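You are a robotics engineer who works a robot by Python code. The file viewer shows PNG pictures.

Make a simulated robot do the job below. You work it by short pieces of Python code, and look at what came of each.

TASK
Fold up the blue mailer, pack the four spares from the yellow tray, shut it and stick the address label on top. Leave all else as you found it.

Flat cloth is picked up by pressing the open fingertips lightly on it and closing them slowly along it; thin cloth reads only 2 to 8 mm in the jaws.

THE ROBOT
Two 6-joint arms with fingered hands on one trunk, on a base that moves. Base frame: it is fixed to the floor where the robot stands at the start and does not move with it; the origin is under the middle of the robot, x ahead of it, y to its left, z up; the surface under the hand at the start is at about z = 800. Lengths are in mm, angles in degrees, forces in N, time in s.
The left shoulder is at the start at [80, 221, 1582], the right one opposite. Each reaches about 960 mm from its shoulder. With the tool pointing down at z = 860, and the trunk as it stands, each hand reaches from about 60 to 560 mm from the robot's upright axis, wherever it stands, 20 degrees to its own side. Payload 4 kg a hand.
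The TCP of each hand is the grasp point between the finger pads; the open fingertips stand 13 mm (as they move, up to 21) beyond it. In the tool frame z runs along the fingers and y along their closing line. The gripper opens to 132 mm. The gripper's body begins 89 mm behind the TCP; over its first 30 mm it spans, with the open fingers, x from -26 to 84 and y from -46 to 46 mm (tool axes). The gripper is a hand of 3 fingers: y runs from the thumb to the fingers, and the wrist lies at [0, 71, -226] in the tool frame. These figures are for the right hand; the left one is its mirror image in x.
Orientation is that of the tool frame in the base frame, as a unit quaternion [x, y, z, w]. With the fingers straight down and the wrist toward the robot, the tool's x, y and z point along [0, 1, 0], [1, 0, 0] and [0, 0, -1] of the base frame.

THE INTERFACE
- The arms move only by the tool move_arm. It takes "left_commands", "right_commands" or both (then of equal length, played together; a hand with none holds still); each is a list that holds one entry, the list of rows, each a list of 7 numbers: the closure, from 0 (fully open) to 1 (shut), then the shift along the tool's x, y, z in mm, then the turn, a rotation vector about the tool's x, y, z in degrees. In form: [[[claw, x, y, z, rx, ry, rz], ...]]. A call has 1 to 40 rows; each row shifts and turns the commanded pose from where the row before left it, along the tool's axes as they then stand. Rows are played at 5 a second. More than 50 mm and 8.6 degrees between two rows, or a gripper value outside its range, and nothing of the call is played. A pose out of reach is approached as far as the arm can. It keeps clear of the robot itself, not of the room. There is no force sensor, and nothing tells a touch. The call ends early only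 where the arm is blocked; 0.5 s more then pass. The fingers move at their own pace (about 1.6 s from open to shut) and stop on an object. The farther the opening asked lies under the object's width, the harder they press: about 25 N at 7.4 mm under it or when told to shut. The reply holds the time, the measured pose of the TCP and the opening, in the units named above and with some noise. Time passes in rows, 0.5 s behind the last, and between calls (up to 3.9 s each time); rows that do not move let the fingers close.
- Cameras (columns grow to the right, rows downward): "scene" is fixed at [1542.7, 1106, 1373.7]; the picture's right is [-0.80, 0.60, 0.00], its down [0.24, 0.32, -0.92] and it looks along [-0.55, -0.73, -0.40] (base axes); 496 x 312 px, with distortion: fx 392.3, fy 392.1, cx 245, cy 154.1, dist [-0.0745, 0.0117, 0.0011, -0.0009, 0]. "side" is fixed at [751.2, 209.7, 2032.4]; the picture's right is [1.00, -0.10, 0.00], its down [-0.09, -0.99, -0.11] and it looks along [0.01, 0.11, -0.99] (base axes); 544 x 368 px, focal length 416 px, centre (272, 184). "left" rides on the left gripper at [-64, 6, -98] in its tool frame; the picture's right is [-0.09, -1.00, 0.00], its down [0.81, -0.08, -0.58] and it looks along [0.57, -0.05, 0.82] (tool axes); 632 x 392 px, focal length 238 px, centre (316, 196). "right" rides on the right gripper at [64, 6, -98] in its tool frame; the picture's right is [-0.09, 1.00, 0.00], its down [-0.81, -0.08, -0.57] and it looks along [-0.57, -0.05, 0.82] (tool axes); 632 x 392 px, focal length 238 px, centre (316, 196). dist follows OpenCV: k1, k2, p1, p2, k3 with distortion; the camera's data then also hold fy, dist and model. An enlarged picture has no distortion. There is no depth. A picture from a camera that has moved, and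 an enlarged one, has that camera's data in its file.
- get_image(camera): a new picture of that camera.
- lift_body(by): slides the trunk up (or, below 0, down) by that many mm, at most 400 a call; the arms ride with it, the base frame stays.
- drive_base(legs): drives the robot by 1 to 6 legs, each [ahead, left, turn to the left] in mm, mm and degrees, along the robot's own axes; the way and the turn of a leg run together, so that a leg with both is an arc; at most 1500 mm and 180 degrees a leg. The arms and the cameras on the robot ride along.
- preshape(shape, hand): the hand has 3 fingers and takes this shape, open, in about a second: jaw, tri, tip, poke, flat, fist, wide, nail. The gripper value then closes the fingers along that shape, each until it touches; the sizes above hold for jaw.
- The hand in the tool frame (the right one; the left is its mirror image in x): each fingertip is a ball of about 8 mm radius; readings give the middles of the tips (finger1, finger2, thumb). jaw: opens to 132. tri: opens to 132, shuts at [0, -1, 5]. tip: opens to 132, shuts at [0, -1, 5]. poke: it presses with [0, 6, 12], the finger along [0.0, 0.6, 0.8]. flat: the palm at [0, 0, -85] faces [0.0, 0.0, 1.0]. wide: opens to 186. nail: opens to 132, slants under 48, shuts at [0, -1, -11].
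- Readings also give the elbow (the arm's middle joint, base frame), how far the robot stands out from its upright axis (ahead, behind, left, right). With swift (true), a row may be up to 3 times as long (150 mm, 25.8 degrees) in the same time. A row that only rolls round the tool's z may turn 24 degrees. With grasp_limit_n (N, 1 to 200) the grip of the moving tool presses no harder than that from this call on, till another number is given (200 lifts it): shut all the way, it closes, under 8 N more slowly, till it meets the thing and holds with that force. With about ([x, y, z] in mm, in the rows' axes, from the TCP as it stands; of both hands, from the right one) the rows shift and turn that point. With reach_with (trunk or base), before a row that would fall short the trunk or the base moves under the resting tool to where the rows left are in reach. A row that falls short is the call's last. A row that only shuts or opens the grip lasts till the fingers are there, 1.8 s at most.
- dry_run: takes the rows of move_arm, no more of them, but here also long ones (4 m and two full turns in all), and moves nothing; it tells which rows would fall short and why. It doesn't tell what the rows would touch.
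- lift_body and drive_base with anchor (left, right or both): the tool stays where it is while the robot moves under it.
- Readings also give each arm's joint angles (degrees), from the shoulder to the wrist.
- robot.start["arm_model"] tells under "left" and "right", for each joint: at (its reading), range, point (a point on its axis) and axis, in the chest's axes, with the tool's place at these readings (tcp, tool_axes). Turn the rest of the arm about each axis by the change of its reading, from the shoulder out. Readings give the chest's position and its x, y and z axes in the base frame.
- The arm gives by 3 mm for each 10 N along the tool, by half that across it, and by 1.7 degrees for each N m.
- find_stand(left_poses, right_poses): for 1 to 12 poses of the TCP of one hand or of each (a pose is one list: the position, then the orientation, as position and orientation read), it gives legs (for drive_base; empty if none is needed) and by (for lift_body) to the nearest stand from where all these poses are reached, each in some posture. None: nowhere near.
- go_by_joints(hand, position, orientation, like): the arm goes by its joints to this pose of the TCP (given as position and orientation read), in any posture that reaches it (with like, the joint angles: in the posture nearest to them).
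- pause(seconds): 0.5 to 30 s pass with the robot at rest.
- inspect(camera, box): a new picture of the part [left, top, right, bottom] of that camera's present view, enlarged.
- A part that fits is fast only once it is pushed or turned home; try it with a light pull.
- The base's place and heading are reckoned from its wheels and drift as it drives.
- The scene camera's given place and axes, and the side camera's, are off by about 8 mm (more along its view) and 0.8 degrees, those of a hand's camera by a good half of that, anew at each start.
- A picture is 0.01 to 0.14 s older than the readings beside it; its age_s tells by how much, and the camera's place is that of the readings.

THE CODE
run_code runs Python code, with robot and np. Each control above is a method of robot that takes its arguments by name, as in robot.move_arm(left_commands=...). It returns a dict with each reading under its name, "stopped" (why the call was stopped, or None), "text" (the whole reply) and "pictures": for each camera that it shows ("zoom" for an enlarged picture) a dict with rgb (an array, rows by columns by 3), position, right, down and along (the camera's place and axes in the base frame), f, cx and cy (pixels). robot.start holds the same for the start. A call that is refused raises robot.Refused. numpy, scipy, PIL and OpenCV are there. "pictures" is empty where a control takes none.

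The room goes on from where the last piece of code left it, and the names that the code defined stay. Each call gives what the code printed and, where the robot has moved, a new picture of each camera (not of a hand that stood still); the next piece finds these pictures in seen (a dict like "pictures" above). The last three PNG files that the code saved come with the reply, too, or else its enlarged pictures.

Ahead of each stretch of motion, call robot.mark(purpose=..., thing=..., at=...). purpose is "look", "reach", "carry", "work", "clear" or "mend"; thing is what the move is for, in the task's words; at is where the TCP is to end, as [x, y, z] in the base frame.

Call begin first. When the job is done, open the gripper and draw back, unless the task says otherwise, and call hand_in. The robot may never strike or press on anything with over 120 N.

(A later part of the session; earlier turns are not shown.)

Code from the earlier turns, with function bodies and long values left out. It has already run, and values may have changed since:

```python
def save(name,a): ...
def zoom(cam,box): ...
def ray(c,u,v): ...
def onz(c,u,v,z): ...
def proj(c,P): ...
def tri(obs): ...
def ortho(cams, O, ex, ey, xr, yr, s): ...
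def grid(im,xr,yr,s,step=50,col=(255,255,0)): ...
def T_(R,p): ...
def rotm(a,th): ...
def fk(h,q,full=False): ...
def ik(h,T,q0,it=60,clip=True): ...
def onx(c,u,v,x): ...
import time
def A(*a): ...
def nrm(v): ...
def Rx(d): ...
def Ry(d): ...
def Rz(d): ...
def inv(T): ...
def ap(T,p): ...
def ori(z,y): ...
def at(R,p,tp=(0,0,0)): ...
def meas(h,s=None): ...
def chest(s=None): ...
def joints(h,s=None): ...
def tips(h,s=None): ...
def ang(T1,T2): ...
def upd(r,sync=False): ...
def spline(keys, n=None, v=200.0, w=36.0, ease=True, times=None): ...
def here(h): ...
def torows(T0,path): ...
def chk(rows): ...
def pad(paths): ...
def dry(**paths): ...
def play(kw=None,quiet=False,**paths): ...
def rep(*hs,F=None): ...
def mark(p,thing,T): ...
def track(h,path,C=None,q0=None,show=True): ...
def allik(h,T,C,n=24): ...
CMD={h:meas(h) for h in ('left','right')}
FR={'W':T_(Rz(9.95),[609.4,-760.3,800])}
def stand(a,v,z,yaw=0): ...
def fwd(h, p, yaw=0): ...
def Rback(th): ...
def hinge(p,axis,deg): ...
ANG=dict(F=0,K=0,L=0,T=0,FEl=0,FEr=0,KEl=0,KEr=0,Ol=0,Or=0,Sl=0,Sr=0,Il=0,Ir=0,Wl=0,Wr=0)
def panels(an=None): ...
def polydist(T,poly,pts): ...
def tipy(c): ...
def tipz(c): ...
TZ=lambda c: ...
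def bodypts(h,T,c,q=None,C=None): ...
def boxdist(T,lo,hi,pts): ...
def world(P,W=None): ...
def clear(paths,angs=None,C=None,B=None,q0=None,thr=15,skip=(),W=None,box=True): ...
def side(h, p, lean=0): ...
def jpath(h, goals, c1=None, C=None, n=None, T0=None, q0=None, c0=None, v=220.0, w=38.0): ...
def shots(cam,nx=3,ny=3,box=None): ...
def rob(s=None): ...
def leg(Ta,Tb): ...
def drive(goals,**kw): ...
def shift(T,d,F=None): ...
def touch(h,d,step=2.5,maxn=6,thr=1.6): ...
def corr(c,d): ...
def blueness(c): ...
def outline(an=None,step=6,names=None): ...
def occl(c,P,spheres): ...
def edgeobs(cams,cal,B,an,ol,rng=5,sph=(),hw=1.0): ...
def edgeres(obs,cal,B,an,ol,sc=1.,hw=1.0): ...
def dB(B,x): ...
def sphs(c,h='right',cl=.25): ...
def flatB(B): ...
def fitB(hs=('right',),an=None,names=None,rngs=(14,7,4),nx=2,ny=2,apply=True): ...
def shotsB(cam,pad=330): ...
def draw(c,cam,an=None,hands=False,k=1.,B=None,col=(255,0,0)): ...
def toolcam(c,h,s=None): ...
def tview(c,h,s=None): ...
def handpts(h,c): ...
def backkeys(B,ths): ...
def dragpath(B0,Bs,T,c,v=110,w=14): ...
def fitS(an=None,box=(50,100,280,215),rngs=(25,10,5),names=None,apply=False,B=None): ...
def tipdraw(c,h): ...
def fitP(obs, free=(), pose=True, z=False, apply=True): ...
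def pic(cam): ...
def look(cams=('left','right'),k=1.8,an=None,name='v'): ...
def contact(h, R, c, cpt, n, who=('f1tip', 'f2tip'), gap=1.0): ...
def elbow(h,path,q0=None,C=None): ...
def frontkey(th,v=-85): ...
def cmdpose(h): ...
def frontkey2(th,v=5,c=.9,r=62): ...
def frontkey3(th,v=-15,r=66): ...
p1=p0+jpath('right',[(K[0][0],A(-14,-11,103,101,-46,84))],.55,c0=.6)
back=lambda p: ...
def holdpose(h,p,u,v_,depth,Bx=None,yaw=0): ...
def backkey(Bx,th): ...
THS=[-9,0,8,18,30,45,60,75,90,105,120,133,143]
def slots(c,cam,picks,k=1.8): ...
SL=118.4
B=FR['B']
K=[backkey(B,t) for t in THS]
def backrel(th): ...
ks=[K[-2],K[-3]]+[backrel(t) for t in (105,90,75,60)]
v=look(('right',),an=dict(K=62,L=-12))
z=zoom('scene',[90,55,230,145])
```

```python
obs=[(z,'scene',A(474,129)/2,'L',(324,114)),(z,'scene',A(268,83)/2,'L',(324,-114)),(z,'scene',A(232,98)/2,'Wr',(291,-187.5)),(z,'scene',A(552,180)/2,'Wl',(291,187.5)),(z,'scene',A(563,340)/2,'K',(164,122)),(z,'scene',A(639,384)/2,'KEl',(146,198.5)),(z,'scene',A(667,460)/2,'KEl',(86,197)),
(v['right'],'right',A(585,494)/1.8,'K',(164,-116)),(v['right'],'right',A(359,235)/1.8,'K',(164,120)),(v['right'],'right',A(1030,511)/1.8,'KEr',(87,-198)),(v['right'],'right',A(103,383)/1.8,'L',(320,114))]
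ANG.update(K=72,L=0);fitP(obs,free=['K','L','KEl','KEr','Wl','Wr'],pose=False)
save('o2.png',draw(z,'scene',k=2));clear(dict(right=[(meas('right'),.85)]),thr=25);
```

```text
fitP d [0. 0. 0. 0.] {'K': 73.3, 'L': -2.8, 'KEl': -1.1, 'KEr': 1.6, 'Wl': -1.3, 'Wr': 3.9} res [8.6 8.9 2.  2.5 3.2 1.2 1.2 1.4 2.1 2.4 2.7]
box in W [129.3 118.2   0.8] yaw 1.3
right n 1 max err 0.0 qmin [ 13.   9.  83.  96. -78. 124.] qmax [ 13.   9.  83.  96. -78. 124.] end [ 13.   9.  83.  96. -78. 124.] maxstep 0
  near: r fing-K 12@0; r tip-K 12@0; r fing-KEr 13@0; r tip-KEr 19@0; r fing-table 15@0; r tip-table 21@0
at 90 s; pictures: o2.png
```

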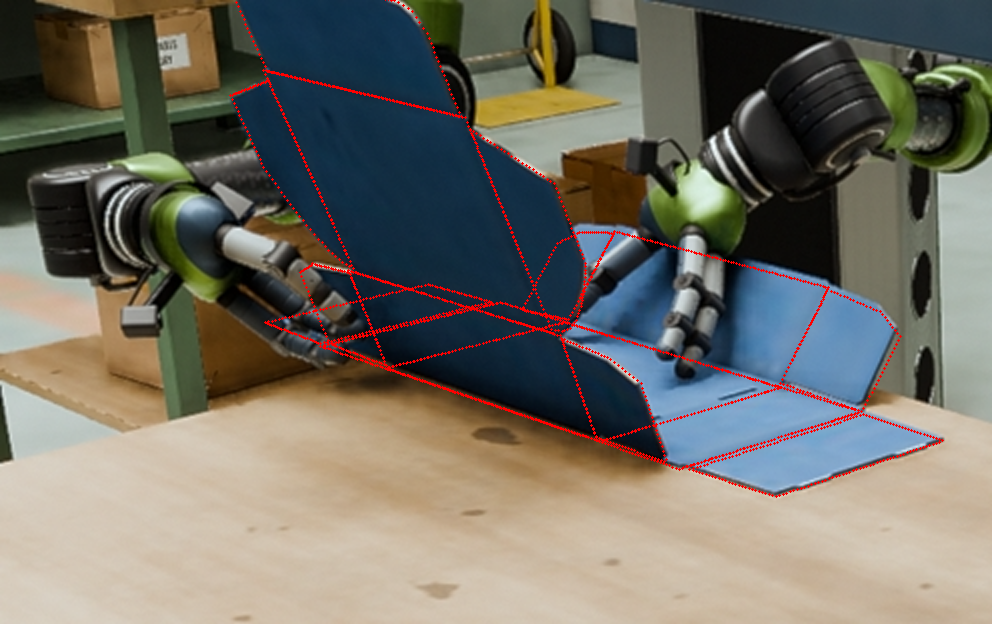

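```python
lib8=r'''
def push(h,R,c,an,k,pt,who=('f1tip','f2tip','thtip'),parts=None,sgn=1,extra=0.):
    # box-frame pose: hand touches the outer face of panel k, the named tips over flat point pt
    T,poly=panels(an)[k];n=T[:3,2]*sgn;P,N=handpts(h,c);N=np.array(N)
    m=R@P[np.isin(N,who),:3].mean(0);p0=ap(T,[pt[0],pt[1],0])-m
    sel=np.array([(x[:2] in ('f1','f2','th')) if parts is None else (x[:2] in parts) for x in N]);Q=P[sel,:3]@R.T;rr=P[sel,3]
    for d in np.arange(70,0,-.5):
        if (polydist(T,poly,Q+p0-n*d)-rr-1).min()<=0: break
    return T_(R,p0-n*(d-extra))
def near(h,T,c,an,B=None,thr=8):
    P,N=bodypts(h,T,c);o=[];B=np.eye(4) if B is None else B
    for k_,(Tp,poly) in panels(an).items():
        d=polydist(B@Tp,poly,P[:,:3])-P[:,3]-1
        if d.min()<thr:o.append('%s-%s %.0f'%(k_,N[d.argmin()],d.min()))
    return o
def mir(T): M=np.diag([1,-1,1,1.]);X=np.diag([-1,1,1,1.]);return M@T@X
def inB(keys,B=None): B=FR['B'] if B is None else B;return [(B@k[0],k[1]) for k in keys]
'''
exec(lib8)
ANG.update(K=73,L=-2,KEl=-1,KEr=0,Wl=0,Wr=0,F=76,FEl=-8,FEr=-8)
def kear(ph):
    f=lambda xs,ys:np.interp(ph,xs,ys)
    an=dict(KEr=ph,K=f([0,45,90,130,170],[73,80,73,66,64]))
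    R=Rz(f([0,60,120,160],[8,-10,-32,-40]))@side('right',f([0,60,160],[36,40,48]),f([0,70],[-20,0]))
    return push('right',R,.95,an,'KEr',(82+f([0,90],[42,40]),-122-58)),.95,an
def fear(ph):
    f=lambda xs,ys:np.interp(ph,xs,ys)
    an=dict(FEr=ph,F=f([0,45,90,130,170],[76,83,76,69,67]),KEr=80)
    R=Rz(f([0,90,160],[-15,0,12]))@side('right',f([0,90,160],[50,52,62]),f([0,90,160],[16,5,0]))
    return push('right',R,.95,an,'FEr',(-82-40,-122-58)),.95,an
KE=[kear(p) for p in (-5,15,40,65,90,115,135,150,160)]
FE=[fear(p) for p in (-15,15,40,65,90,115,135,150,160)]
for nm,KK in (('KE',KE),('FE',FE)):
    for T,c,an in KK: print(nm,an[nm+'r'],T[:3,3].round(),near('right',T,c,an))
def roll(O,ph,pitch,c,d=68,u=-5):
    an=dict(Or=O,Sr=ph/2,Ir=ph/2,FEr=88,KEr=88)
    return push('right',side('right',pitch),c,an,'Ir',(u,-214-d),who=('thtip',),parts=('th',)),c,an
RO=[roll(*a) for a in ((-5,-3,17,.0,66),(10,10,17,.0,66),(20,20,16,.05,66),(32,32,12,.2,66),(45,42,8,.3,66),(62,48,15,.42,66),(78,55,38,.5,66),(88,70,62,.52,64),(90,95,82,.55,62),(90,125,90,.62,62),(90,150,90,.78,60),(90,172,90,.95,58))]
for T,c,an in RO: print('RO',an['Or'],an['Sr']*2,T[:3,3].round(),near('right',T,c,an,thr=25))
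```

```text
KE -5 [ 122. -179.   38.] ['KEr-f2 -0']
KE 15 [  97. -184.   45.] ['KEr-f2tip -0']
KE 40 [  66. -178.   51.] ['KEr-f2tip -0']
KE 65 [  48. -166.   55.] ['KEr-th -0']
KE 90 [  38. -142.   61.] ['KEr-th -0']
KE 115 [  40. -114.   65.] ['KEr-thtip -0']
KE 135 [ 50. -93.  64.] ['KEr-thtip -0']
KE 150 [ 61. -80.  60.] ['KEr-thtip -0']
KE 160 [ 69. -72.  56.] ['KEr-thtip -0']
FE -15 [-128. -172.   36.] ['FEr-f1 -0']
FE 15 [ -93. -182.   45.] ['FEr-f1tip -0']
FE 40 [ -68. -180.   48.] ['FEr-th -0']
FE 65 [ -49. -170.   52.] ['FEr-th -0']
FE 90 [ -36. -148.   59.] ['FEr-th -0']
FE 115 [ -36. -118.   63.] ['FEr-th -0']
FE 135 [-47. -93.  63.] ['FEr-th -0']
FE 150 [-58. -78.  59.] ['FEr-thtip -0']
FE 160 [-65. -72.  56.] ['FEr-f2tip -0']
RO -5 -3.0 [  -5. -303.  -98.] ['Ir-th -0']
RO 10 10.0 [  -5. -304.  -39.] ['Ir-thtip -0']
RO 20 20.0 [  -5. -288.    0.] ['Ir-thtip -0']
RO 32 32.0 [  -5. -253.   46.] ['Ir-thtip -0']
RO 45 42.0 [  -5. -210.   77.] ['Ir-thtip -0']
RO 62 48.0 [  -5. -166.  101.] ['Or-f1tip 8', 'Sr-f1tip 12', 'Ir-thtip -0']
RO 78 55.0 [  -5. -131.  112.] ['FEr-f2tip 19', 'KEr-f1tip 24', 'Or-f1tip 2', 'Sr-f1tip 2', 'Ir-thtip -0']
RO 88 70.0 [  -5. -105.  106.] ['FEr-f2tip 6', 'KEr-f1tip 15', 'Or-f1tip 2', 'Sr-f1tip 2', 'Ir-thtip -0']
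RO 90 95.0 [ -5. -95.  90.] ['FEr-f2tip 0', 'KEr-f1tip 11', 'Or-f1tip -2', 'Sr-f1tip -1', 'Ir-thtip -0']
RO 90 125.0 [ -5. -96.  63.] ['FEr-f2tip -5', 'KEr-f1tip 4', 'Or-f1tip -4', 'Sr-f1 8', 'Ir-thtip -0']
RO 90 150.0 [  -5. -103.   42.] ['FEr-f2tip -8', 'KEr-f1tip -3', 'Or-f1tip -8', 'Sr-f1 14', 'Ir-thtip -0']
RO 90 172.0 [  -5. -113.   32.] ['B-f1tip 18', 'FEr-f2tip -9', 'KEr-f1tip -6', 'Or-f1tip -9', 'Sr-f1 16', 'Ir-thtip -0']
at 90 s; pictures: none, as the robot has not moved
```

```python
def kear(ph):
    f=lambda xs,ys:np.interp(ph,xs,ys)
    an=dict(KEr=ph,K=f([0,45,90,130,170],[73,79,73,67,65]))
    R=Rz(f([0,60,120,160],[6,-12,-32,-42]))@side('right',f([0,60,160],[36,42,50]),f([0,70],[-20,0]))
    return push('right',R,.97,an,'KEr',(82+f([0,90],[38,35]),-122-57)),.97,an
def fear(ph):
    f=lambda xs,ys:np.interp(ph,xs,ys)
    an=dict(FEr=ph,F=f([0,45,90,130,170],[76,82,76,70,68]),KEr=80)
    R=Rz(f([0,90,160],[-20,-5,6]))@side('right',f([0,90,160],[50,54,66]),f([0,90,160],[14,5,-4]))
    return push('right',R,.97,an,'FEr',(-82-35,-122-57)),.97,an
KE=[kear(p) for p in (-5,15,40,65,90,115,135,150,160)]
FE=[fear(p) for p in (-15,15,40,65,90,115,135,150,160)]
def roll2(O,ph,d,rf,u=0,gapf=0):
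    an=dict(Or=O,Sr=ph/2,Ir=ph/2,FEr=88,KEr=88);pan=panels(an)
    a=ap(pan['Ir'][0],[u,-214-d,-10.3]);b=ap(pan['Or'][0],[u,-124.5-rf,-9.3-gapf]);s=np.linalg.norm(a-b);e=(a-b)/s
    p=np.degrees(np.arctan2(e[1],e[2]));c=float(np.clip(1-(s/2-8.3)/66,0,1))
    return at(side('right',p),(a+b)/2,[0,0,4.5]),c,an
RO=[roll(*a,u=0) for a in ((-5,-3,18,.0,66),(10,10,18,.0,66),(20,20,18,.0,66),(32,32,18,.05,66),(45,42,18,.1,66))]+[roll2(*a) for a in ((62,48,68,62,0,12),(78,58,68,66,0,2),(88,75,66,66),(90,100,64,62),(90,125,62,52),(90,150,60,40),(90,172,58,28))]
for T,c,an in RO: print('RO',an['Or'],an['Sr']*2,T[:3,3].round(),round(c,2),'pitch %.0f'%np.degrees(np.arctan2(-T[2,2],T[1,2])),near('right',T,c,an,thr=12))
def margin(h,keys,C,seed):
    q=np.array(seed,float);m=1e9
    for T,c in keys:
        q,e=ik(h,inv(C)@T,q,40,clip=False)
        if e>2: return -99,q
        el=fk(h,q,True)[1][2];me=(abs(el[1])-195)/3 if el[0]<-40 else 99
        m=min(m,q[4]+115,-q[4]-15,143-q[2],(q[2]-15)/2,172-abs(q[5]),164-abs(q[3]),me)
    return m,q
def scan(jobs,As,Vs,Hs,Zs,top=6):
    out=[]
    for a in As:
      for v_ in Vs:
        for hd in Hs:
          cor=ap(T_(Rz(hd),[a,v_,0]),A([275,245,0],[275,-245,0],[275,0,0],[0,245,0]))
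          if ((cor[:,0]>-25)&(cor[:,1]>-25)).any(): continue
          for z_ in Zs:
            C=stand(a,v_,z_,hd);ms=[]
            for h,keys,seed in jobs:
                ms.append(margin(h,keys,C,seed)[0])
                if ms[-1]<-5: break
            out.append((min(ms),a,v_,hd,z_,np.round(ms).tolist()))
    for o in sorted(out,reverse=True)[:top]: print('  ',round(o[0]),o[1:])
sR=A(10,0,100,80,-80,100);sL=A(0,10,100,50,-90,80)
H3=[(holdpose('left',75,0,100,8,yaw=20),0)]
jK=('right',inB(KE[::2]),sR);jF=('right',inB(FE[::2]),sR);jR=('right',inB(RO[:1]+RO[3::2]),sR);jH=('left',H3,sL)
t0=time.time()
print('here',[round(margin(*j[:2],chest(),j[2])[0]) for j in (jK,jF,jR,jH)])
scan([jR,jF,jK,jH],(-400,-330,-260,-190),(-380,-310,-240,-170),(20,35,50),(1290,1370,1450));print(time.time()-t0)
```

```text
RO -5 -3.0 [   0. -305.  -98.] 0.0 pitch 18 ['Ir-th -0']
RO 10 10.0 [   0. -305.  -39.] 0.0 pitch 18 ['Ir-thtip -0']
RO 20 20.0 [   0. -292.   -2.] 0.0 pitch 18 ['Ir-thtip -0']
RO 32 32.0 [   0. -262.   38.] 0.05 pitch 18 ['Ir-thtip -0']
RO 45 42.0 [   0. -224.   67.] 0.1 pitch 18 ['Ir-thtip -0']
RO 62 48.0 [   0. -166.   97.] 0.33 pitch 12 ['Or-f1tip 12', 'Ir-thtip 1']
RO 78 58.0 [   0. -128.  105.] 0.41 pitch 33 ['Or-f1tip 2', 'Sr-f1tip 11', 'Ir-thtip 1']
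RO 88 75.0 [   0. -103.   95.] 0.45 pitch 54 ['FEr-f2tip 4', 'KEr-f1tip 6', 'Or-f1tip -0', 'Sr-f1tip 10', 'Ir-thtip 1']
RO 90 100.0 [  0. -96.  78.] 0.5 pitch 73 ['FEr-f2tip 2', 'KEr-f1tip 3', 'Or-f1tip -0', 'Ir-thtip 1']
RO 90 125.0 [  0. -99.  60.] 0.58 pitch 84 ['FEr-f2tip 0', 'KEr-f1tip 1', 'Or-f1tip -0', 'Ir-thtip 1']
RO 90 150.0 [   0. -107.   44.] 0.72 pitch 92 ['FEr-f2tip -0', 'KEr-f1tip -0', 'Or-f1tip -0', 'Ir-thtip 1']
RO 90 172.0 [   0. -117.   32.] 0.87 pitch 90 ['FEr-f2tip -0', 'KEr-f1tip -0', 'Or-f1tip -0', 'Ir-thtip 1']
here [-21, -68, -7, 13]
   3 (-400, -170, 20, 1290, [3.0, 17.0, 14.0, 20.0])
   2 (-400, -240, 20, 1290, [11.0, 14.0, 2.0, 18.0])
   2 (-400, -240, 35, 1290, [7.0, 11.0, 2.0, 24.0])
   1 (-330, -170, 20, 1290, [3.0, 8.0, 1.0, 15.0])
   -3 (-400, -170, 35, 1290, [-3.0, 5.0, 15.0, 25.0])
   -5 (-330, -380, 20, 1290, [17.0, -5.0])
5.0415496826171875
at 90 s; pictures: none, as the robot has not moved
```

```python
scan([jR,jF,jK,jH],(-440,-400,-370),(-250,-220,-190),(15,22,29),(1260,1291,1320),top=8)
print(track('right',inB(KE))[0].round())
```

```text
10 (-440, -220, 22, 1260, [10.0, 18.0, 10.0, 20.0])
   9 (-400, -190, 15, 1260, [9.0, 16.0, 9.0, 14.0])
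   8 (-440, -220, 29, 1260, [8.0, 15.0, 10.0, 23.0])
   7 (-440, -250, 29, 1291, [7.0, 18.0, 8.0, 23.0])
   7 (-400, -190, 22, 1260, [7.0, 12.0, 8.0, 17.0])
   7 (-440, -190, 22, 1260, [7.0, 16.0, 13.0, 20.0])
   7 (-370, -190, 15, 1291, [7.0, 16.0, 7.0, 16.0])
   6 (-400, -220, 15, 1291, [6.0, 17.0, 7.0, 17.0])
right n 9 max err 79.9 qmin [-25. -27.  92. -13. -89. 104.] qmax [ 24.   2. 128.  93. -23. 172.] end [-25. -17. 124. -13. -28. 172.] maxstep 31
[[ 24.   2.  92.  93. -89. 114.]
 [ 24.  -5. 102.  92. -86. 113.]
 [ 21. -15. 114.  87. -76. 108.]
 [ 14. -23. 123.  82. -62. 104.]
 [  1. -27. 127.  71. -42. 111.]
 [-13. -26. 128.  43. -26. 138.]
 [-20. -22. 127.  12. -23. 168.]
 [-24. -19. 125.  -5. -25. 172.]
 [-25. -17. 124. -13. -28. 172.]]
at 90 s; pictures: none, as the robot has not moved
```

```python
for h in CMD: CMD[h]=cmdpose(h)
pl=spline([here('left'),(holdpose('left',55,-39,-10,7),0),(holdpose('left',68,-37,-10,4),0),(holdpose('left',72,-25,5,-16,yaw=4),0),(holdpose('left',75,0,100,-14,yaw=20),0)],v=130,w=28)
T0=shift(B@KE[0][0],[12,-6,3],B)
pr=spline([here('right'),(shift(T0,[6,25,2],B),.95),(T0,.97)],v=80,w=20)
clear(dict(left=pl,right=pr),thr=12)
G=stand(-430,-215,800,22);G[2,3]=0
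Cn=G@inv(rob())@chest()
print(margin('left',pl[-1:],Cn,sL),margin('right',pr[-1:],Cn,sR))
r=dry(left=pl,right=pr)
assert 'every row' in r['text']
mark('reach','blue mailer right ears',T0)
play(left=pl,right=pr)
r=drive([G],anchor='both');print(r['text'][:200])
for h in CMD: CMD[h]=cmdpose(h)
rep();v=look()
```

```text
left n 12 max err 0.0 qmin [ -11.  -18.  109.   42. -107.   53.] qmax [ -1.   8. 123.  52. -84.  92.] end [  -1.    8.  109.   42. -104.   92.] maxstep 6
right n 12 max err 0.0 qmin [ 14.   4.  83.  93. -90. 114.] qmax [ 25.   9.  91.  96. -79. 123.] end [ 25.   4.  91.  94. -90. 115.] maxstep 2
  near: l fing-B -5@0; l tip-B -9@0; l body-F -12@1; l fing-F -11@0; l fing-table -3@0; l tip-table -7@0
(np.float64(19.441975186945456), array([  4.9,  28.1,  79.4,  40.6, -95.6,  87.6])) (np.float64(5.616999735031861), array([ 11.1,  45. ,  26.2,  94.9, -86.6,  91.1]))
DRY: every row is in reach
left fingertips at the last pose, as now bent (base frame): [[678.0, -443.0, 829.0], [658.0, -455.0, 823.0], [745.0, -576.0, 823.0]]
right fingertips at the last pose, as now bent (base frame): [[895.0, -773.0, 816.0], [873.0, -780.0, 825.0], [887.0, -753.0, 849.0]]
left tcp [  1.  102.8  30.1] err [-3.2  0.9  1.6] ang 0.2 gap 130.8 q [  -1.    7.  111.   42. -105.   93.] 
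   tips [[-12.3, 177.6, 29.8], [-34.2, 169.4, 23.2], [27.1, 33.2, 24.8]]
right tcp [ 132.9 -183.4   38.7] err [0.1 0.9 2.2] ang 0.3 gap 4.2 q [ 25.   3.  92.  94. -90. 115.] 
   tips [[140.6, -185.2, 23.4], [117.9, -186.8, 33.0], [134.0, -173.7, 44.2]]
t 92.9 chest z 1292.1
legs [[-168.2, 31.4, -8.6]]
robot in W [-433.7 -213.5] [223.8, -1037.6, 31.5]
time: 97.2
left_position: [698.5, -518.9, 830.7]
left_orientation: [-0.263, 0.956, 0.044, 0.123]
left_finger_gap: 130.8
left_shape: jaw
left_fingertips: [[-12.0, 74.8, 4.9], [12.3, 74.4, 5.2], [0.2, -
left tcp [-3.6 97.3 29.9] err [-1.1  0.6 -0.2] ang 0.1 gap 130.8 q [  4.  27.  83.  40. -97.  89.] 
   tips [[-16.7, 172.0, 29.7], [-38.6, 163.9, 23.2], [22.2, 27.6, 24.5]]
right tcp [ 126.8 -189.    36.1] err [ 0.8 -0.4 -1.9] ang 0.1 gap 4.2 q [ 12.  42.  32.  95. -87.  94.] 
   tips [[134.6, -190.8, 20.8], [111.9, -192.4, 30.4], [128.0, -179.4, 41.6]]
t 97.2 chest z 1291.3
at 97 s; pictures: scene, right, left, side, v_left.png, v_right.png
```

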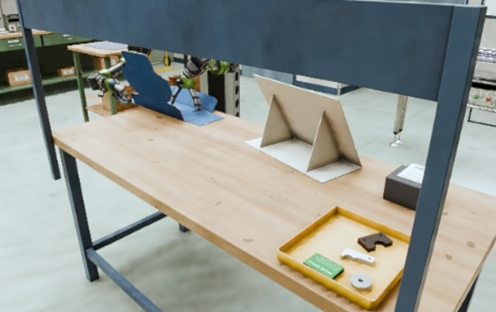

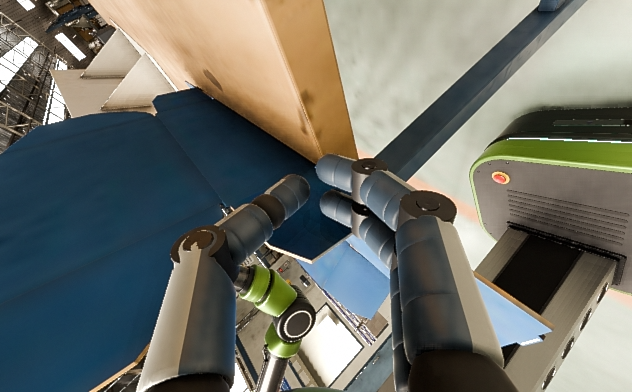

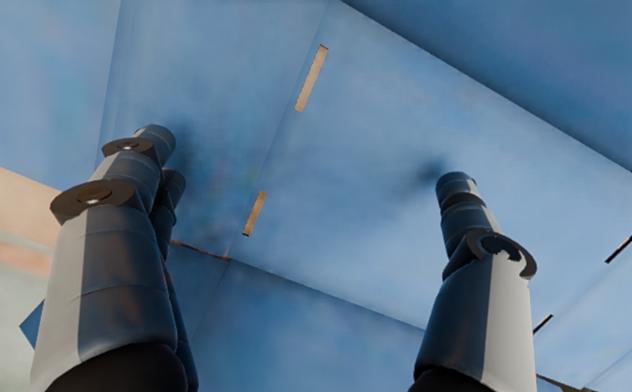

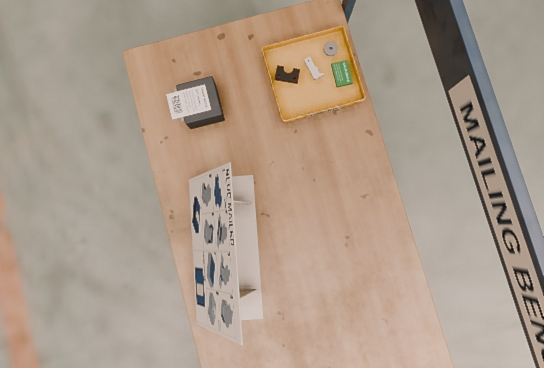

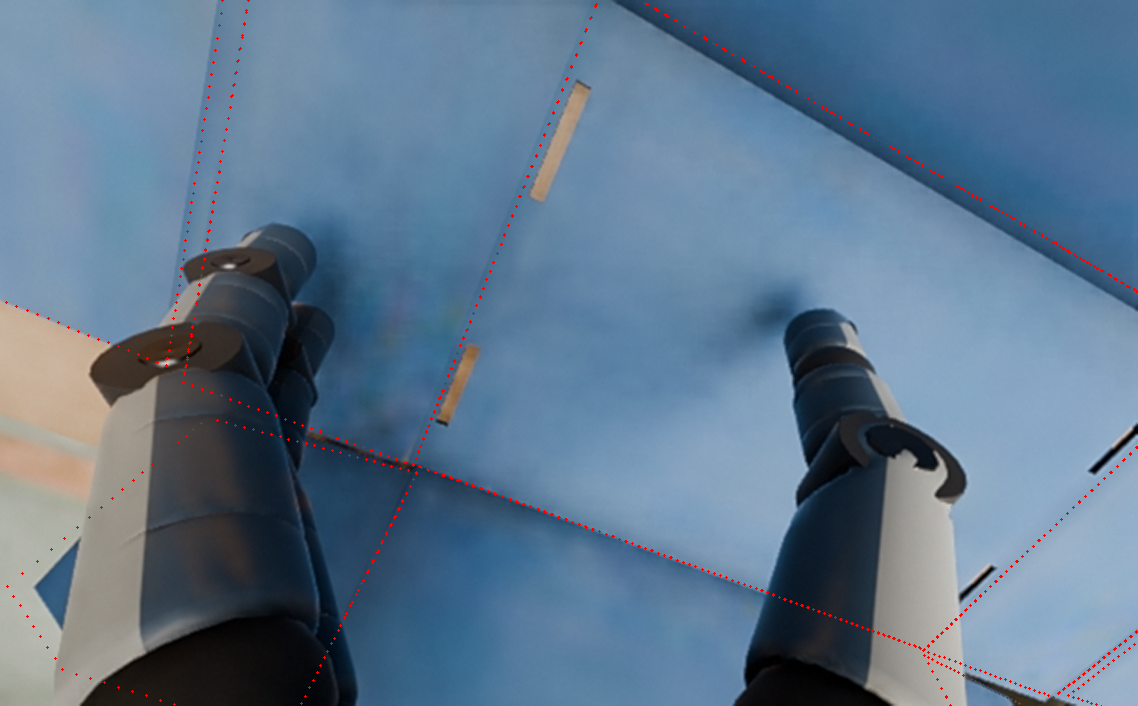

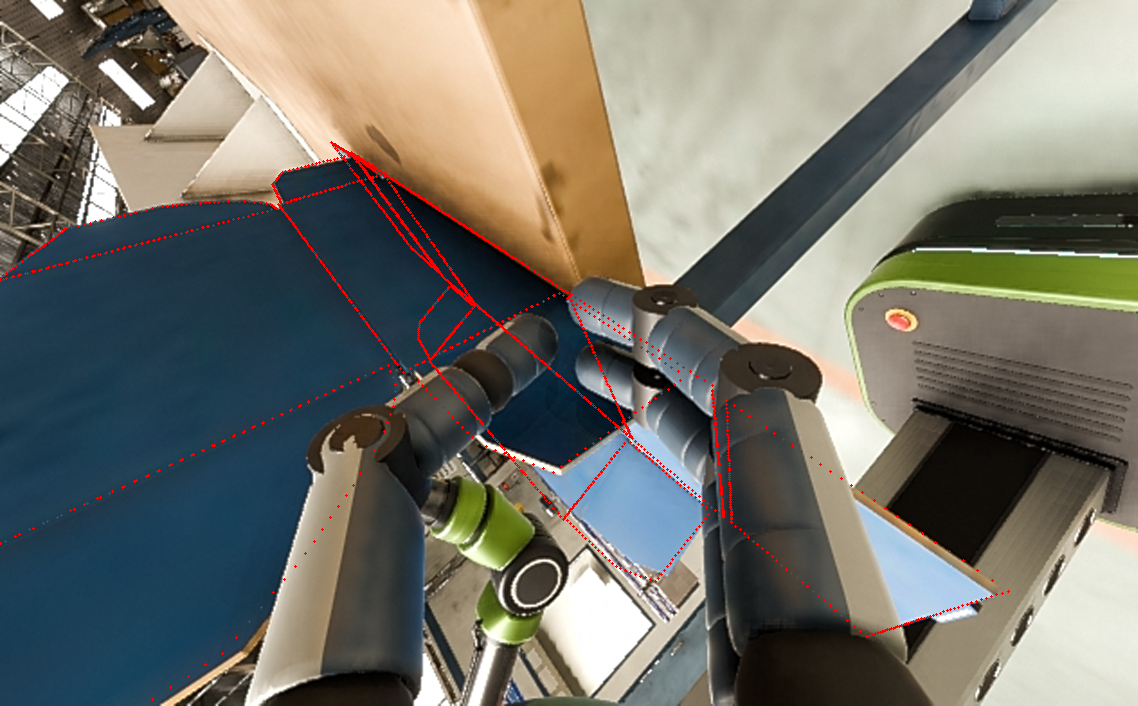

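```python
fitP(slots(v['left'],'left',[((584,85),(59.5,SL)),((537,200),(26,SL)),((473,346),(-26,SL)),((442,423),(-59.5,SL)),((1093,471),(26,-SL)),((991,567),(-26,-SL))])+[(v['right'],'right',A(559,469)/1.8,'KEr',(146,-198.5)),(v['right'],'right',A(277,180)/1.8,'KEl',(150,190))],free=['K'])
B=FR['B']
for T,c,an in KE: print(an['KEr'],T[:3,3].round(),near('right',T,c,an,thr=15))
pr=spline([here('right')]+inB(KE[:-1]),v=80,w=25)
pl=spline([here('left'),(holdpose('left',75,0,100,7,yaw=20),0)],n=4)
track('right',pr);dry(left=pl,right=pr);
```

```text
fitP d [-2.1  1.9 -0.4 -0. ] {'K': 73.7} res [0.6 0.8 0.2 0.7 0.9 1.4 2.2 3. ]
box in W [127.2 120.1   0.8] yaw 0.9
-5 [ 121. -178.   33.] ['KEr-f2 -0']
15 [  97. -184.   40.] ['KEr-f2tip -0']
40 [  67. -178.   46.] ['KEr-f2tip -0']
65 [  49. -166.   50.] ['KEr-th -0']
90 [  37. -143.   56.] ['KEr-th -0']
115 [  39. -114.   59.] ['KEr-thtip -0']
135 [ 48. -93.  58.] ['KEr-thtip -0']
150 [ 58. -80.  54.] ['KEr-thtip -0']
160 [ 67. -73.  51.] ['KEr-thtip -0']
right n 15 max err 0.0 qmin [-18.   4.  32.  27. -86.  94.] qmax [ 11.  42. 101.  95. -27. 154.] end [-18.   9.  96.  27. -27. 154.] maxstep 15
DRY: every row is in reach
left fingertips at the last pose, as now bent (base frame): [[676.0, -441.0, 807.0], [656.0, -452.0, 801.0], [743.0, -575.0, 803.0]]
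right fingertips at the last pose, as now bent (base frame): [[799.0, -690.0, 844.0], [778.0, -678.0, 845.0], [796.0, -671.0, 859.0]]
at 97 s; pictures: scene, side
```

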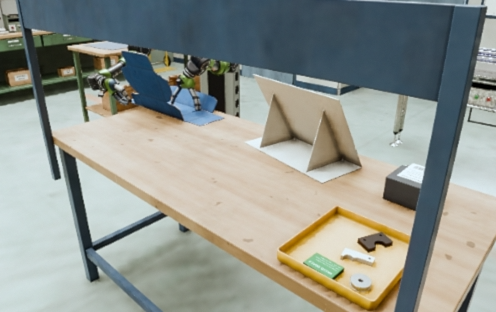

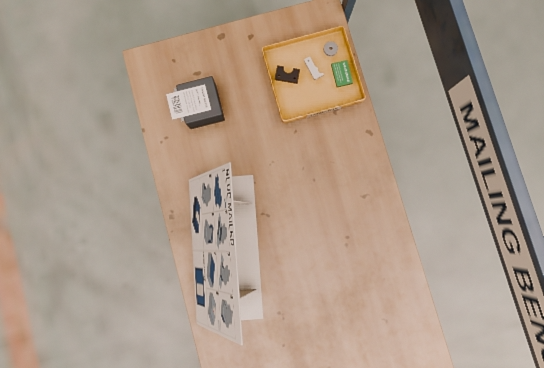

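```python
mark('work','blue mailer back right ear',pr[-1][0])
play(left=pl,right=[here('right')]*2+pr)
v=look(an=dict(KEr=150,K=66))
z=zoom('scene',[90,55,230,145]);save('o2.png',draw(z,'scene',dict(KEr=150,K=66),k=2))
```

```text
left tcp [  2.8 103.   13.9] err [-1.4  1.1  6.4] ang 0.5 gap 131.3 q [  5.  28.  78.  40. -94.  86.] 
   tips [[-10.6, 177.7, 14.1], [-32.6, 170.1, 8.2], [29.0, 33.5, 8.1]]
right tcp [ 59.5 -78.9  55.4] err [1.4 1.5 1. ] ang 0.4 gap 3.2 q [-17.   9.  96.  28. -27. 152.] 
   tips [[65.9, -90.7, 44.4], [47.3, -74.4, 45.5], [67.1, -69.5, 60.0]]
t 102.0 chest z 1291.6
at 102 s; pictures: scene, right, left, side, v_left.png, v_right.png, o2.png
```

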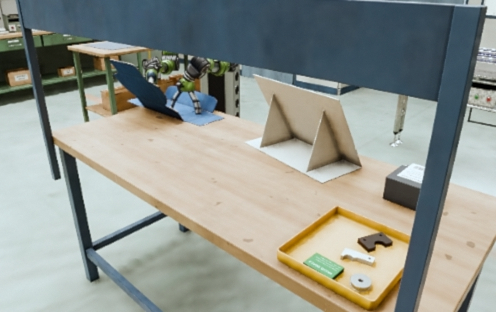

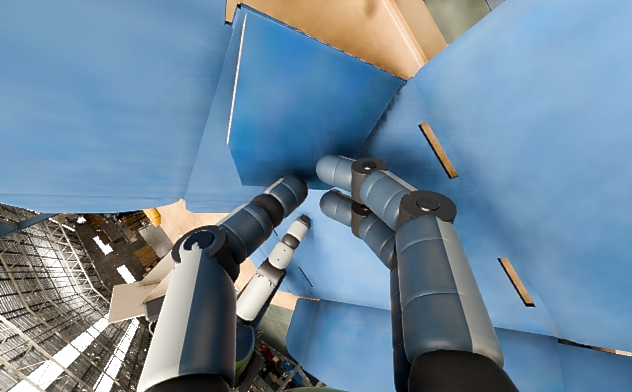

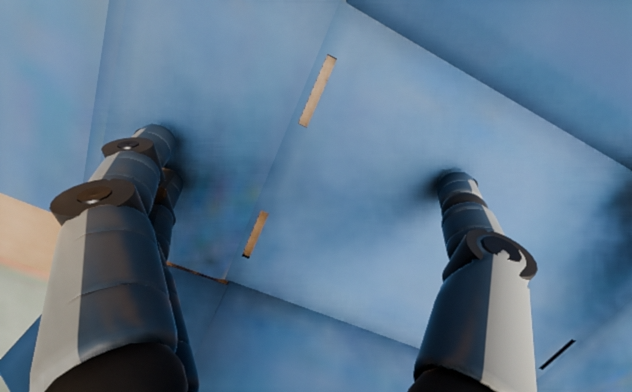

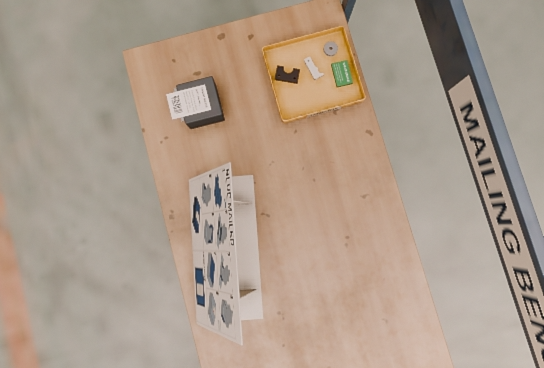

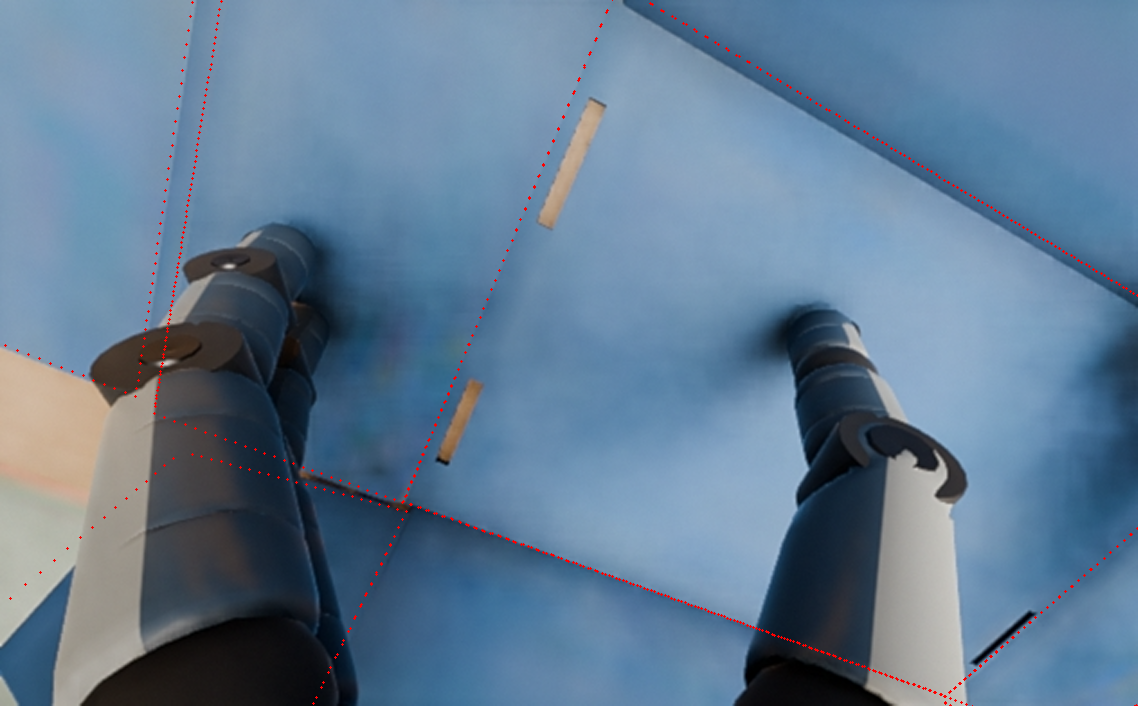

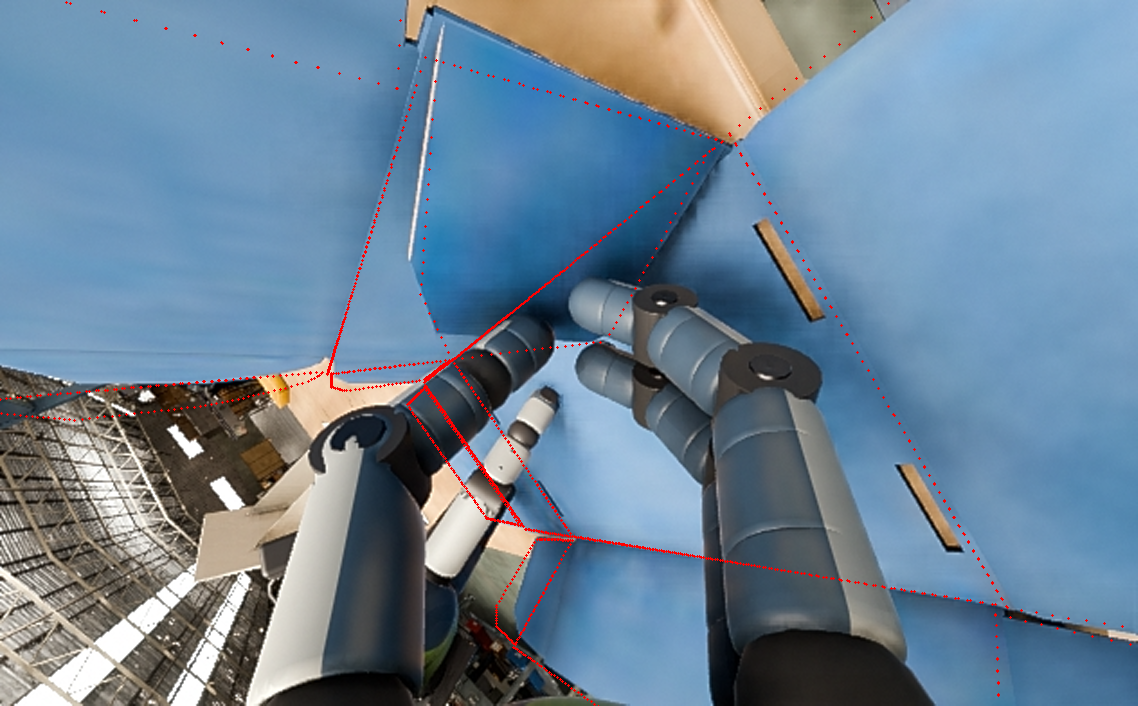

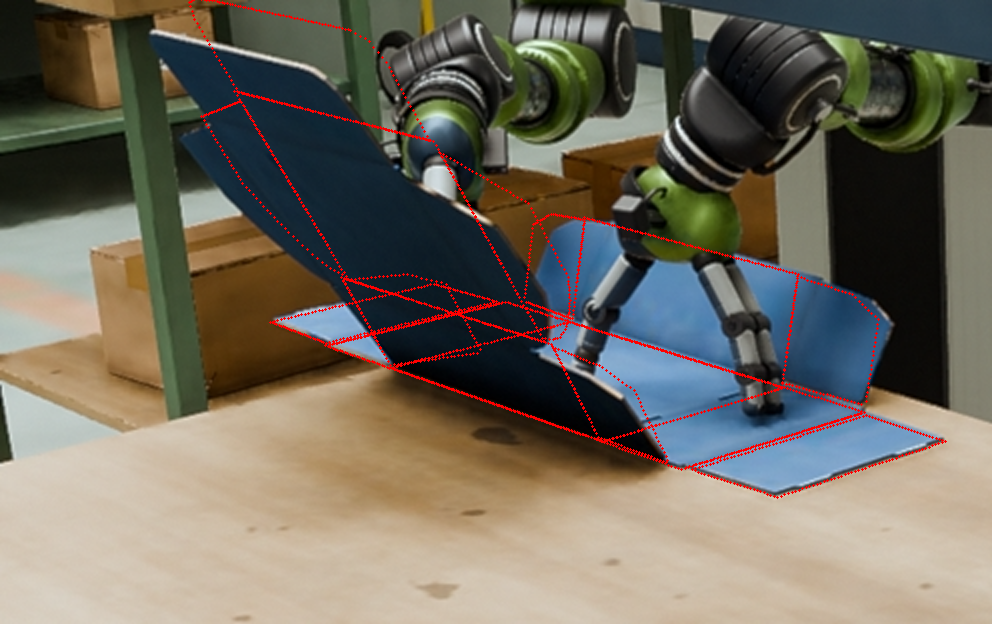

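```python
k=1.8
obs=slots(v['right'],'right',[((760,222),(59.5,-SL)),((816,320),(26,-SL)),((906,465),(-26,-SL)),((954,550),(-59.5,-SL))])+slots(v['left'],'left',[((597,101),(59.5,SL)),((545,228),(26,SL)),((442,462),(-59.5,SL))])
obs+=[(v['right'],'right',A(432,8)/k,'K',(164,-122)),(v['right'],'right',A(411,260)/k,'KEr',(158.5,-173)),(v['right'],'right',A(437,333)/k,'KEr',(146,-198.5)),(z,'scene',A(535,349)/2,'K',(164,122)),(z,'scene',A(821,277)/2,'F',(-163.5,122.5)),(z,'scene',A(891,321)/2,'FEl',(-146,198.5)),(z,'scene',A(181,138)/2,'Wr',(291,-187.5))]
ANG['KEr']=140;fitP(obs,free=['K','KEr','F','FEl','L'])
```

```text
fitP d [-1.8 -1.3 -0.3 -0. ] {'K': 58.5, 'KEr': 151.2, 'F': 61.2, 'FEl': -4.1, 'L': -0.3} res [0.3 0.7 1.  1.3 1.5 0.7 0.8 0.6 0.6 0.3 4.4 1.8 2.7 1.9]
box in W [125.5 118.8   0.8] yaw 0.7
at 102 s; pictures: none, as the robot has not moved
```

```python
Bold=FR['W']@T_(Rz(-.1),[119.4,147.3,.8])
for T,c in p1:
    P,N=bodypts('right',inv(Bold)@T,c);th_=P[np.char.startswith(N,'th')];f_=P[np.char.startswith(N,'f')]
    hit=[a for a in range(-20,90) if (polydist(*panels(dict(F=a))['F'],th_[:,:3])-th_[:,3]-1).min()<0]
    hf=[a for a in range(-40,90) if (polydist(*panels(dict(F=a))['F'],f_[:,:3])-f_[:,3]-1).min()<0]
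    print(round(c,2),'thumb caps wall at',min(hit) if hit else None,'fingers hold it at',max(hf) if hf else None)
```

```text
0.75 thumb caps wall at 54 fingers hold it at 33
0.6 thumb caps wall at 61 fingers hold it at 24
0.6 thumb caps wall at 57 fingers hold it at 16
0.59 thumb caps wall at 45 fingers hold it at 4
0.59 thumb caps wall at 20 fingers hold it at -10
0.58 thumb caps wall at -1 fingers hold it at -20
0.57 thumb caps wall at -8 fingers hold it at -28
0.57 thumb caps wall at -4 fingers hold it at None
0.56 thumb caps wall at 8 fingers hold it at -21
0.56 thumb caps wall at 24 fingers hold it at -9
0.55 thumb caps wall at 37 fingers hold it at 4
0.55 thumb caps wall at 44 fingers hold it at 10
at 102 s; pictures: none, as the robot has not moved
```

```python
B=FR['B'];ANG.update(KEr=80,K=72,FEr=-5)
def fear(ph):
    f=lambda xs,ys:np.interp(ph,xs,ys)
    an=dict(FEr=ph,F=f([0,45,90,130,150],[61,66,61,51,47]),KEr=80)
    R=Rz(f([0,90,150],[-24,-8,0]))@side('right',f([0,90,150],[44,52,64]),f([0,90,150],[24,12,0]))
    return push('right',R,.97,an,'FEr',(-82-35,-122-56)),.97,an
FE=[fear(p) for p in (-16,15,40,65,90,115,135,152)]
for T,c,an in FE: print(an['FEr'],T[:3,3].round(),near('right',T,c,an,thr=15))
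CMD['right']=cmdpose('right')
T0=B@FE[0][0]
ks=[here('right')]+inB([KE[5],KE[4]])+[(B@shift(KE[3][0],[-8,-12,2]),.97),(B@T_(Rz(-15)@side('right',44,8),[-40,-215,55]),.97),(shift(T0,[8,-48,8],B),.97),(shift(T0,[-6,-8,0],B),.97)]
p1=spline(ks,v=130,w=28);p2=spline([ks[-1]]+inB(FE),v=80,w=25)
clear(dict(right=p1[7:],left=[here('left')]),q0=dict(right=track('right',p1[:7],show=False)[0][-1]),thr=15);track('right',p1+p2);elbow('right',p1+p2);dry(right=p1+p2);
```

```text
-16 [-132. -170.   19.] ['FEr-f1tip -0']
15 [-106. -182.   33.] ['FEr-th -0']
40 [ -84. -182.   44.] ['FEr-th -0']
65 [ -64. -172.   54.] ['FEr-th -0']
90 [ -51. -148.   63.] ['FEr-th -0']
115 [ -55. -116.   68.] ['FEr-th -0']
135 [-67. -92.  64.] ['FEr-thtip -0']
152 [-77. -79.  58.] ['FEr-f2tip -0']
right n 9 max err 0.0 qmin [-26. -28. 105.  70. -61.  79.] qmax [  5.  -1. 121.  78. -19. 103.] end [-26. -26. 118.  70. -19.  86.] maxstep 10
left n 9 max err 0.0 qmin [  5.  29.  75.  41. -93.  85.] qmax [  5.  29.  75.  41. -93.  85.] end [  5.  29.  75.  41. -93.  85.] maxstep 0
  near: l fing-B -1@0; l tip-B -7@0; l fing-Ol -2@0; l tip-Ol -8@0; l fing-table -0@0; l tip-table -6@0; r fing-FEr -2@5; r tip-FEr 3@5
right n 31 max err 0.0 qmin [-26. -28.  95.  33. -69.  79.] qmax [  5.  10. 121.  81. -19. 148.] end [-18.  10. 104.  50. -69. 130.] maxstep 13
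  right elbow min |y| when behind: 234.0
DRY: every row is in reach
right fingertips at the last pose, as now bent (base frame): [[669.0, -710.0, 850.0], [646.0, -714.0, 850.0], [654.0, -693.0, 860.0]]
at 102 s; pictures: scene, side
```

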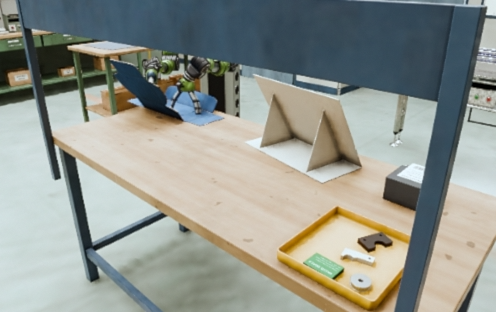

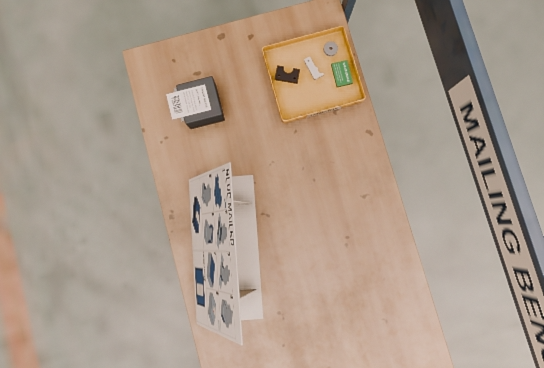

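```python
ks=[here('right')]+inB([KE[5],KE[4]])+[(B@shift(KE[3][0],[-8,-12,2]),.97),(B@T_(Rz(-15)@side('right',44,8),[-35,-222,55]),.97),(shift(T0,[22,-62,14],B),.97),(shift(T0,[-10,-42,4],B),.97),(shift(T0,[-6,-6,0],B),.97)]
p1=spline(ks,v=140,w=28);p2=spline([ks[-1]]+inB(FE),v=80,w=25)
clear(dict(right=p1[7:]),q0=dict(right=track('right',p1[:7],show=False)[0][-1]),thr=15)
mark('reach','blue mailer front right ear',ks[-1][0])
play(right=p1)
v=look(('right',))
z=zoom('scene',[90,55,230,145]);save('o2.png',draw(z,'scene',k=2))
```

```text
right n 9 max err 0.0 qmin [-26. -30. 108.  69. -62.  78.] qmax [  6.  -4. 122.  78. -19. 103.] end [-26. -25. 118.  69. -19.  87.] maxstep 9
  near: r fing-FEr 8@5; r tip-FEr 14@5
right tcp [-136.8 -179.5   17.9] err [ 1.  -3.3 -0.9] ang 0.2 gap 5.2 q [-25. -26. 119.  71. -19.  85.] 
   tips [[-123.9, -189.8, 12.6], [-144.6, -179.7, 3.5], [-134.4, -169.0, 23.4]]
t 105.9 chest z 1291.9
at 106 s; pictures: scene, right, side, v_right.png, o2.png
```

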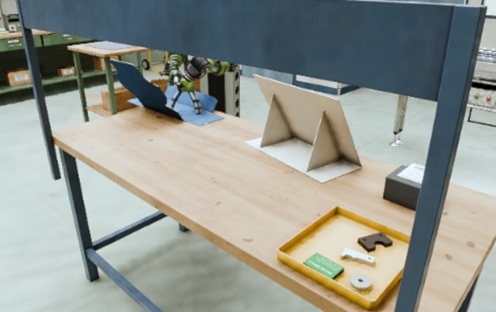

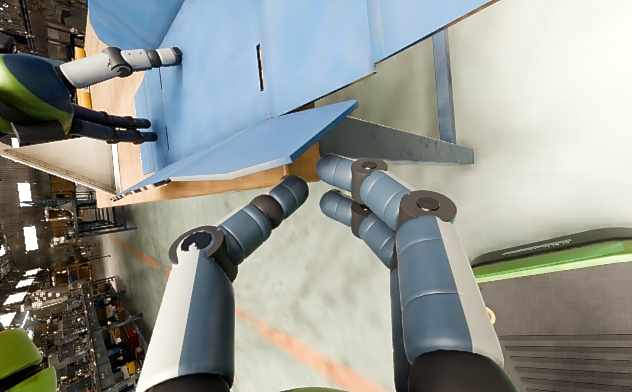

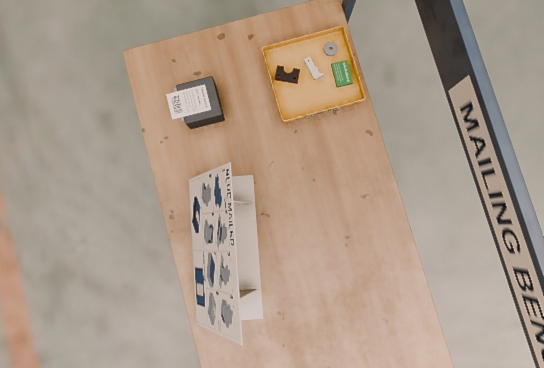

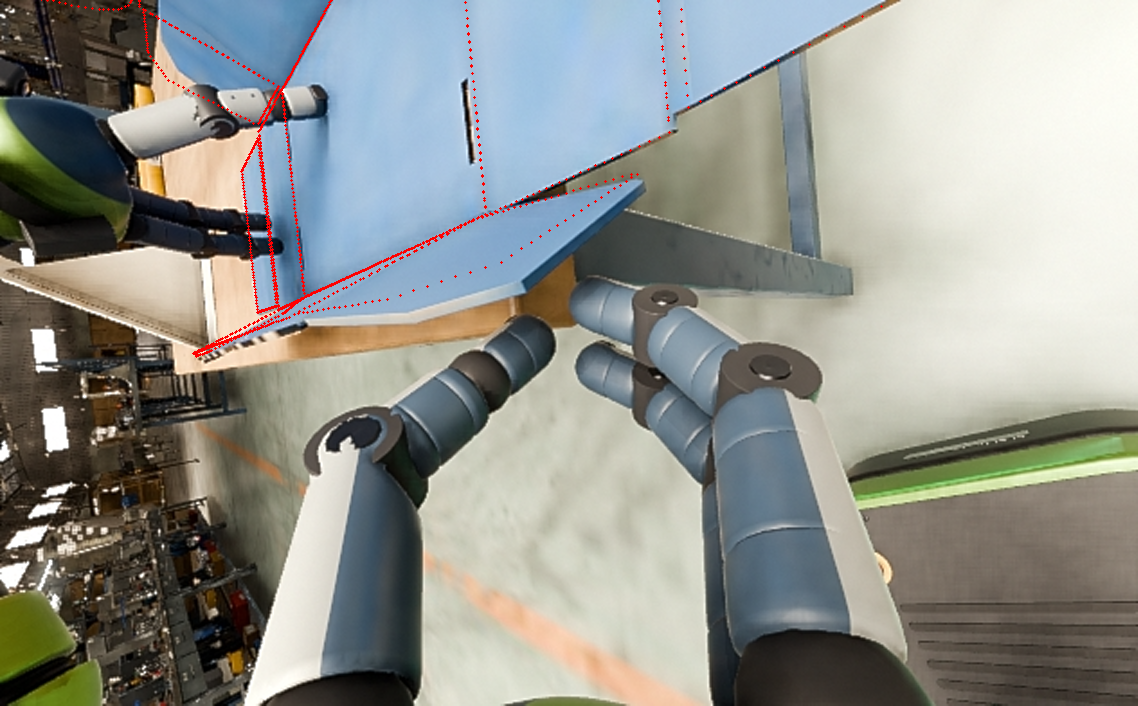

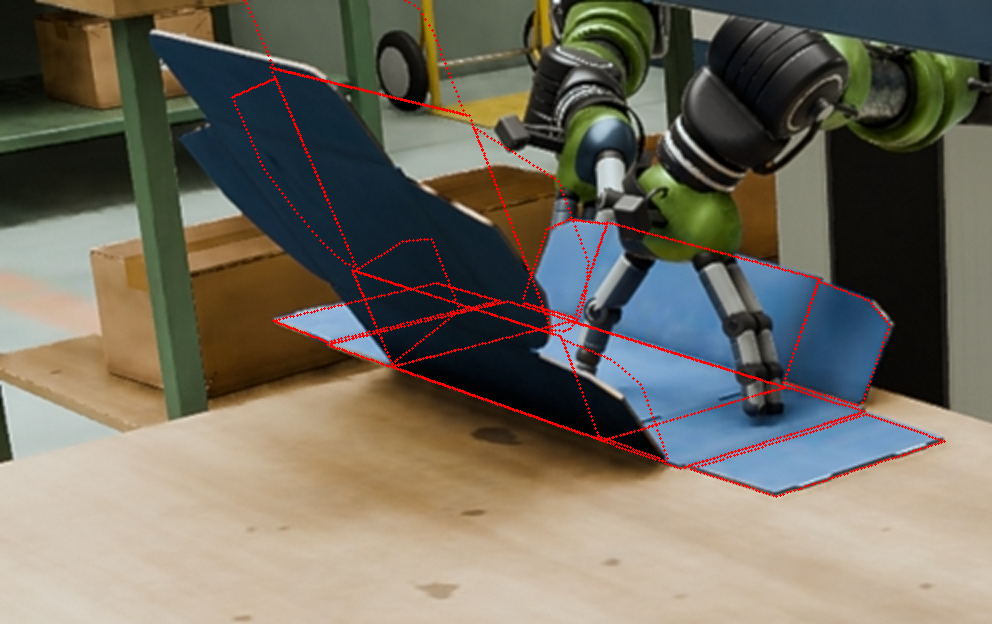

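```python
ANG.update(K=58.5,F=59.5,FEr=-5)
CMD['right']=cmdpose('right')
def fear(ph):
    f=lambda xs,ys:np.interp(ph,xs,ys)
    an=dict(FEr=ph,F=f([0,45,90,130,150],[60,63,63,56,50]),KEr=80)
    R=Rz(f([0,90,150],[-24,-8,0]))@side('right',f([0,90,150],[44,52,64]),f([0,90,150],[24,12,0]))
    return push('right',R,.97,an,'FEr',(-82-35,-122-56)),.97,an
FE=[fear(p) for p in (-10,15,40,65,90,115,135,150)]
p2=spline([here('right')]+inB(FE),v=80,w=25)
mark('work','blue mailer front right ear',p2[-1][0])
play(right=p2)
v=look(an=dict(FEr=150,F=52))
```

```text
right tcp [-72.4 -80.1  57.1] err [ 0.4  0.1 -1.8] ang 0.2 gap 4.0 q [-17.   9. 104.  50. -70. 130.] 
   tips [[-60.0, -87.8, 47.9], [-84.3, -87.8, 47.1], [-73.0, -68.2, 58.1]]
t 109.5 chest z 1291.4
at 109 s; pictures: scene, right, side, v_left.png, v_right.png
```

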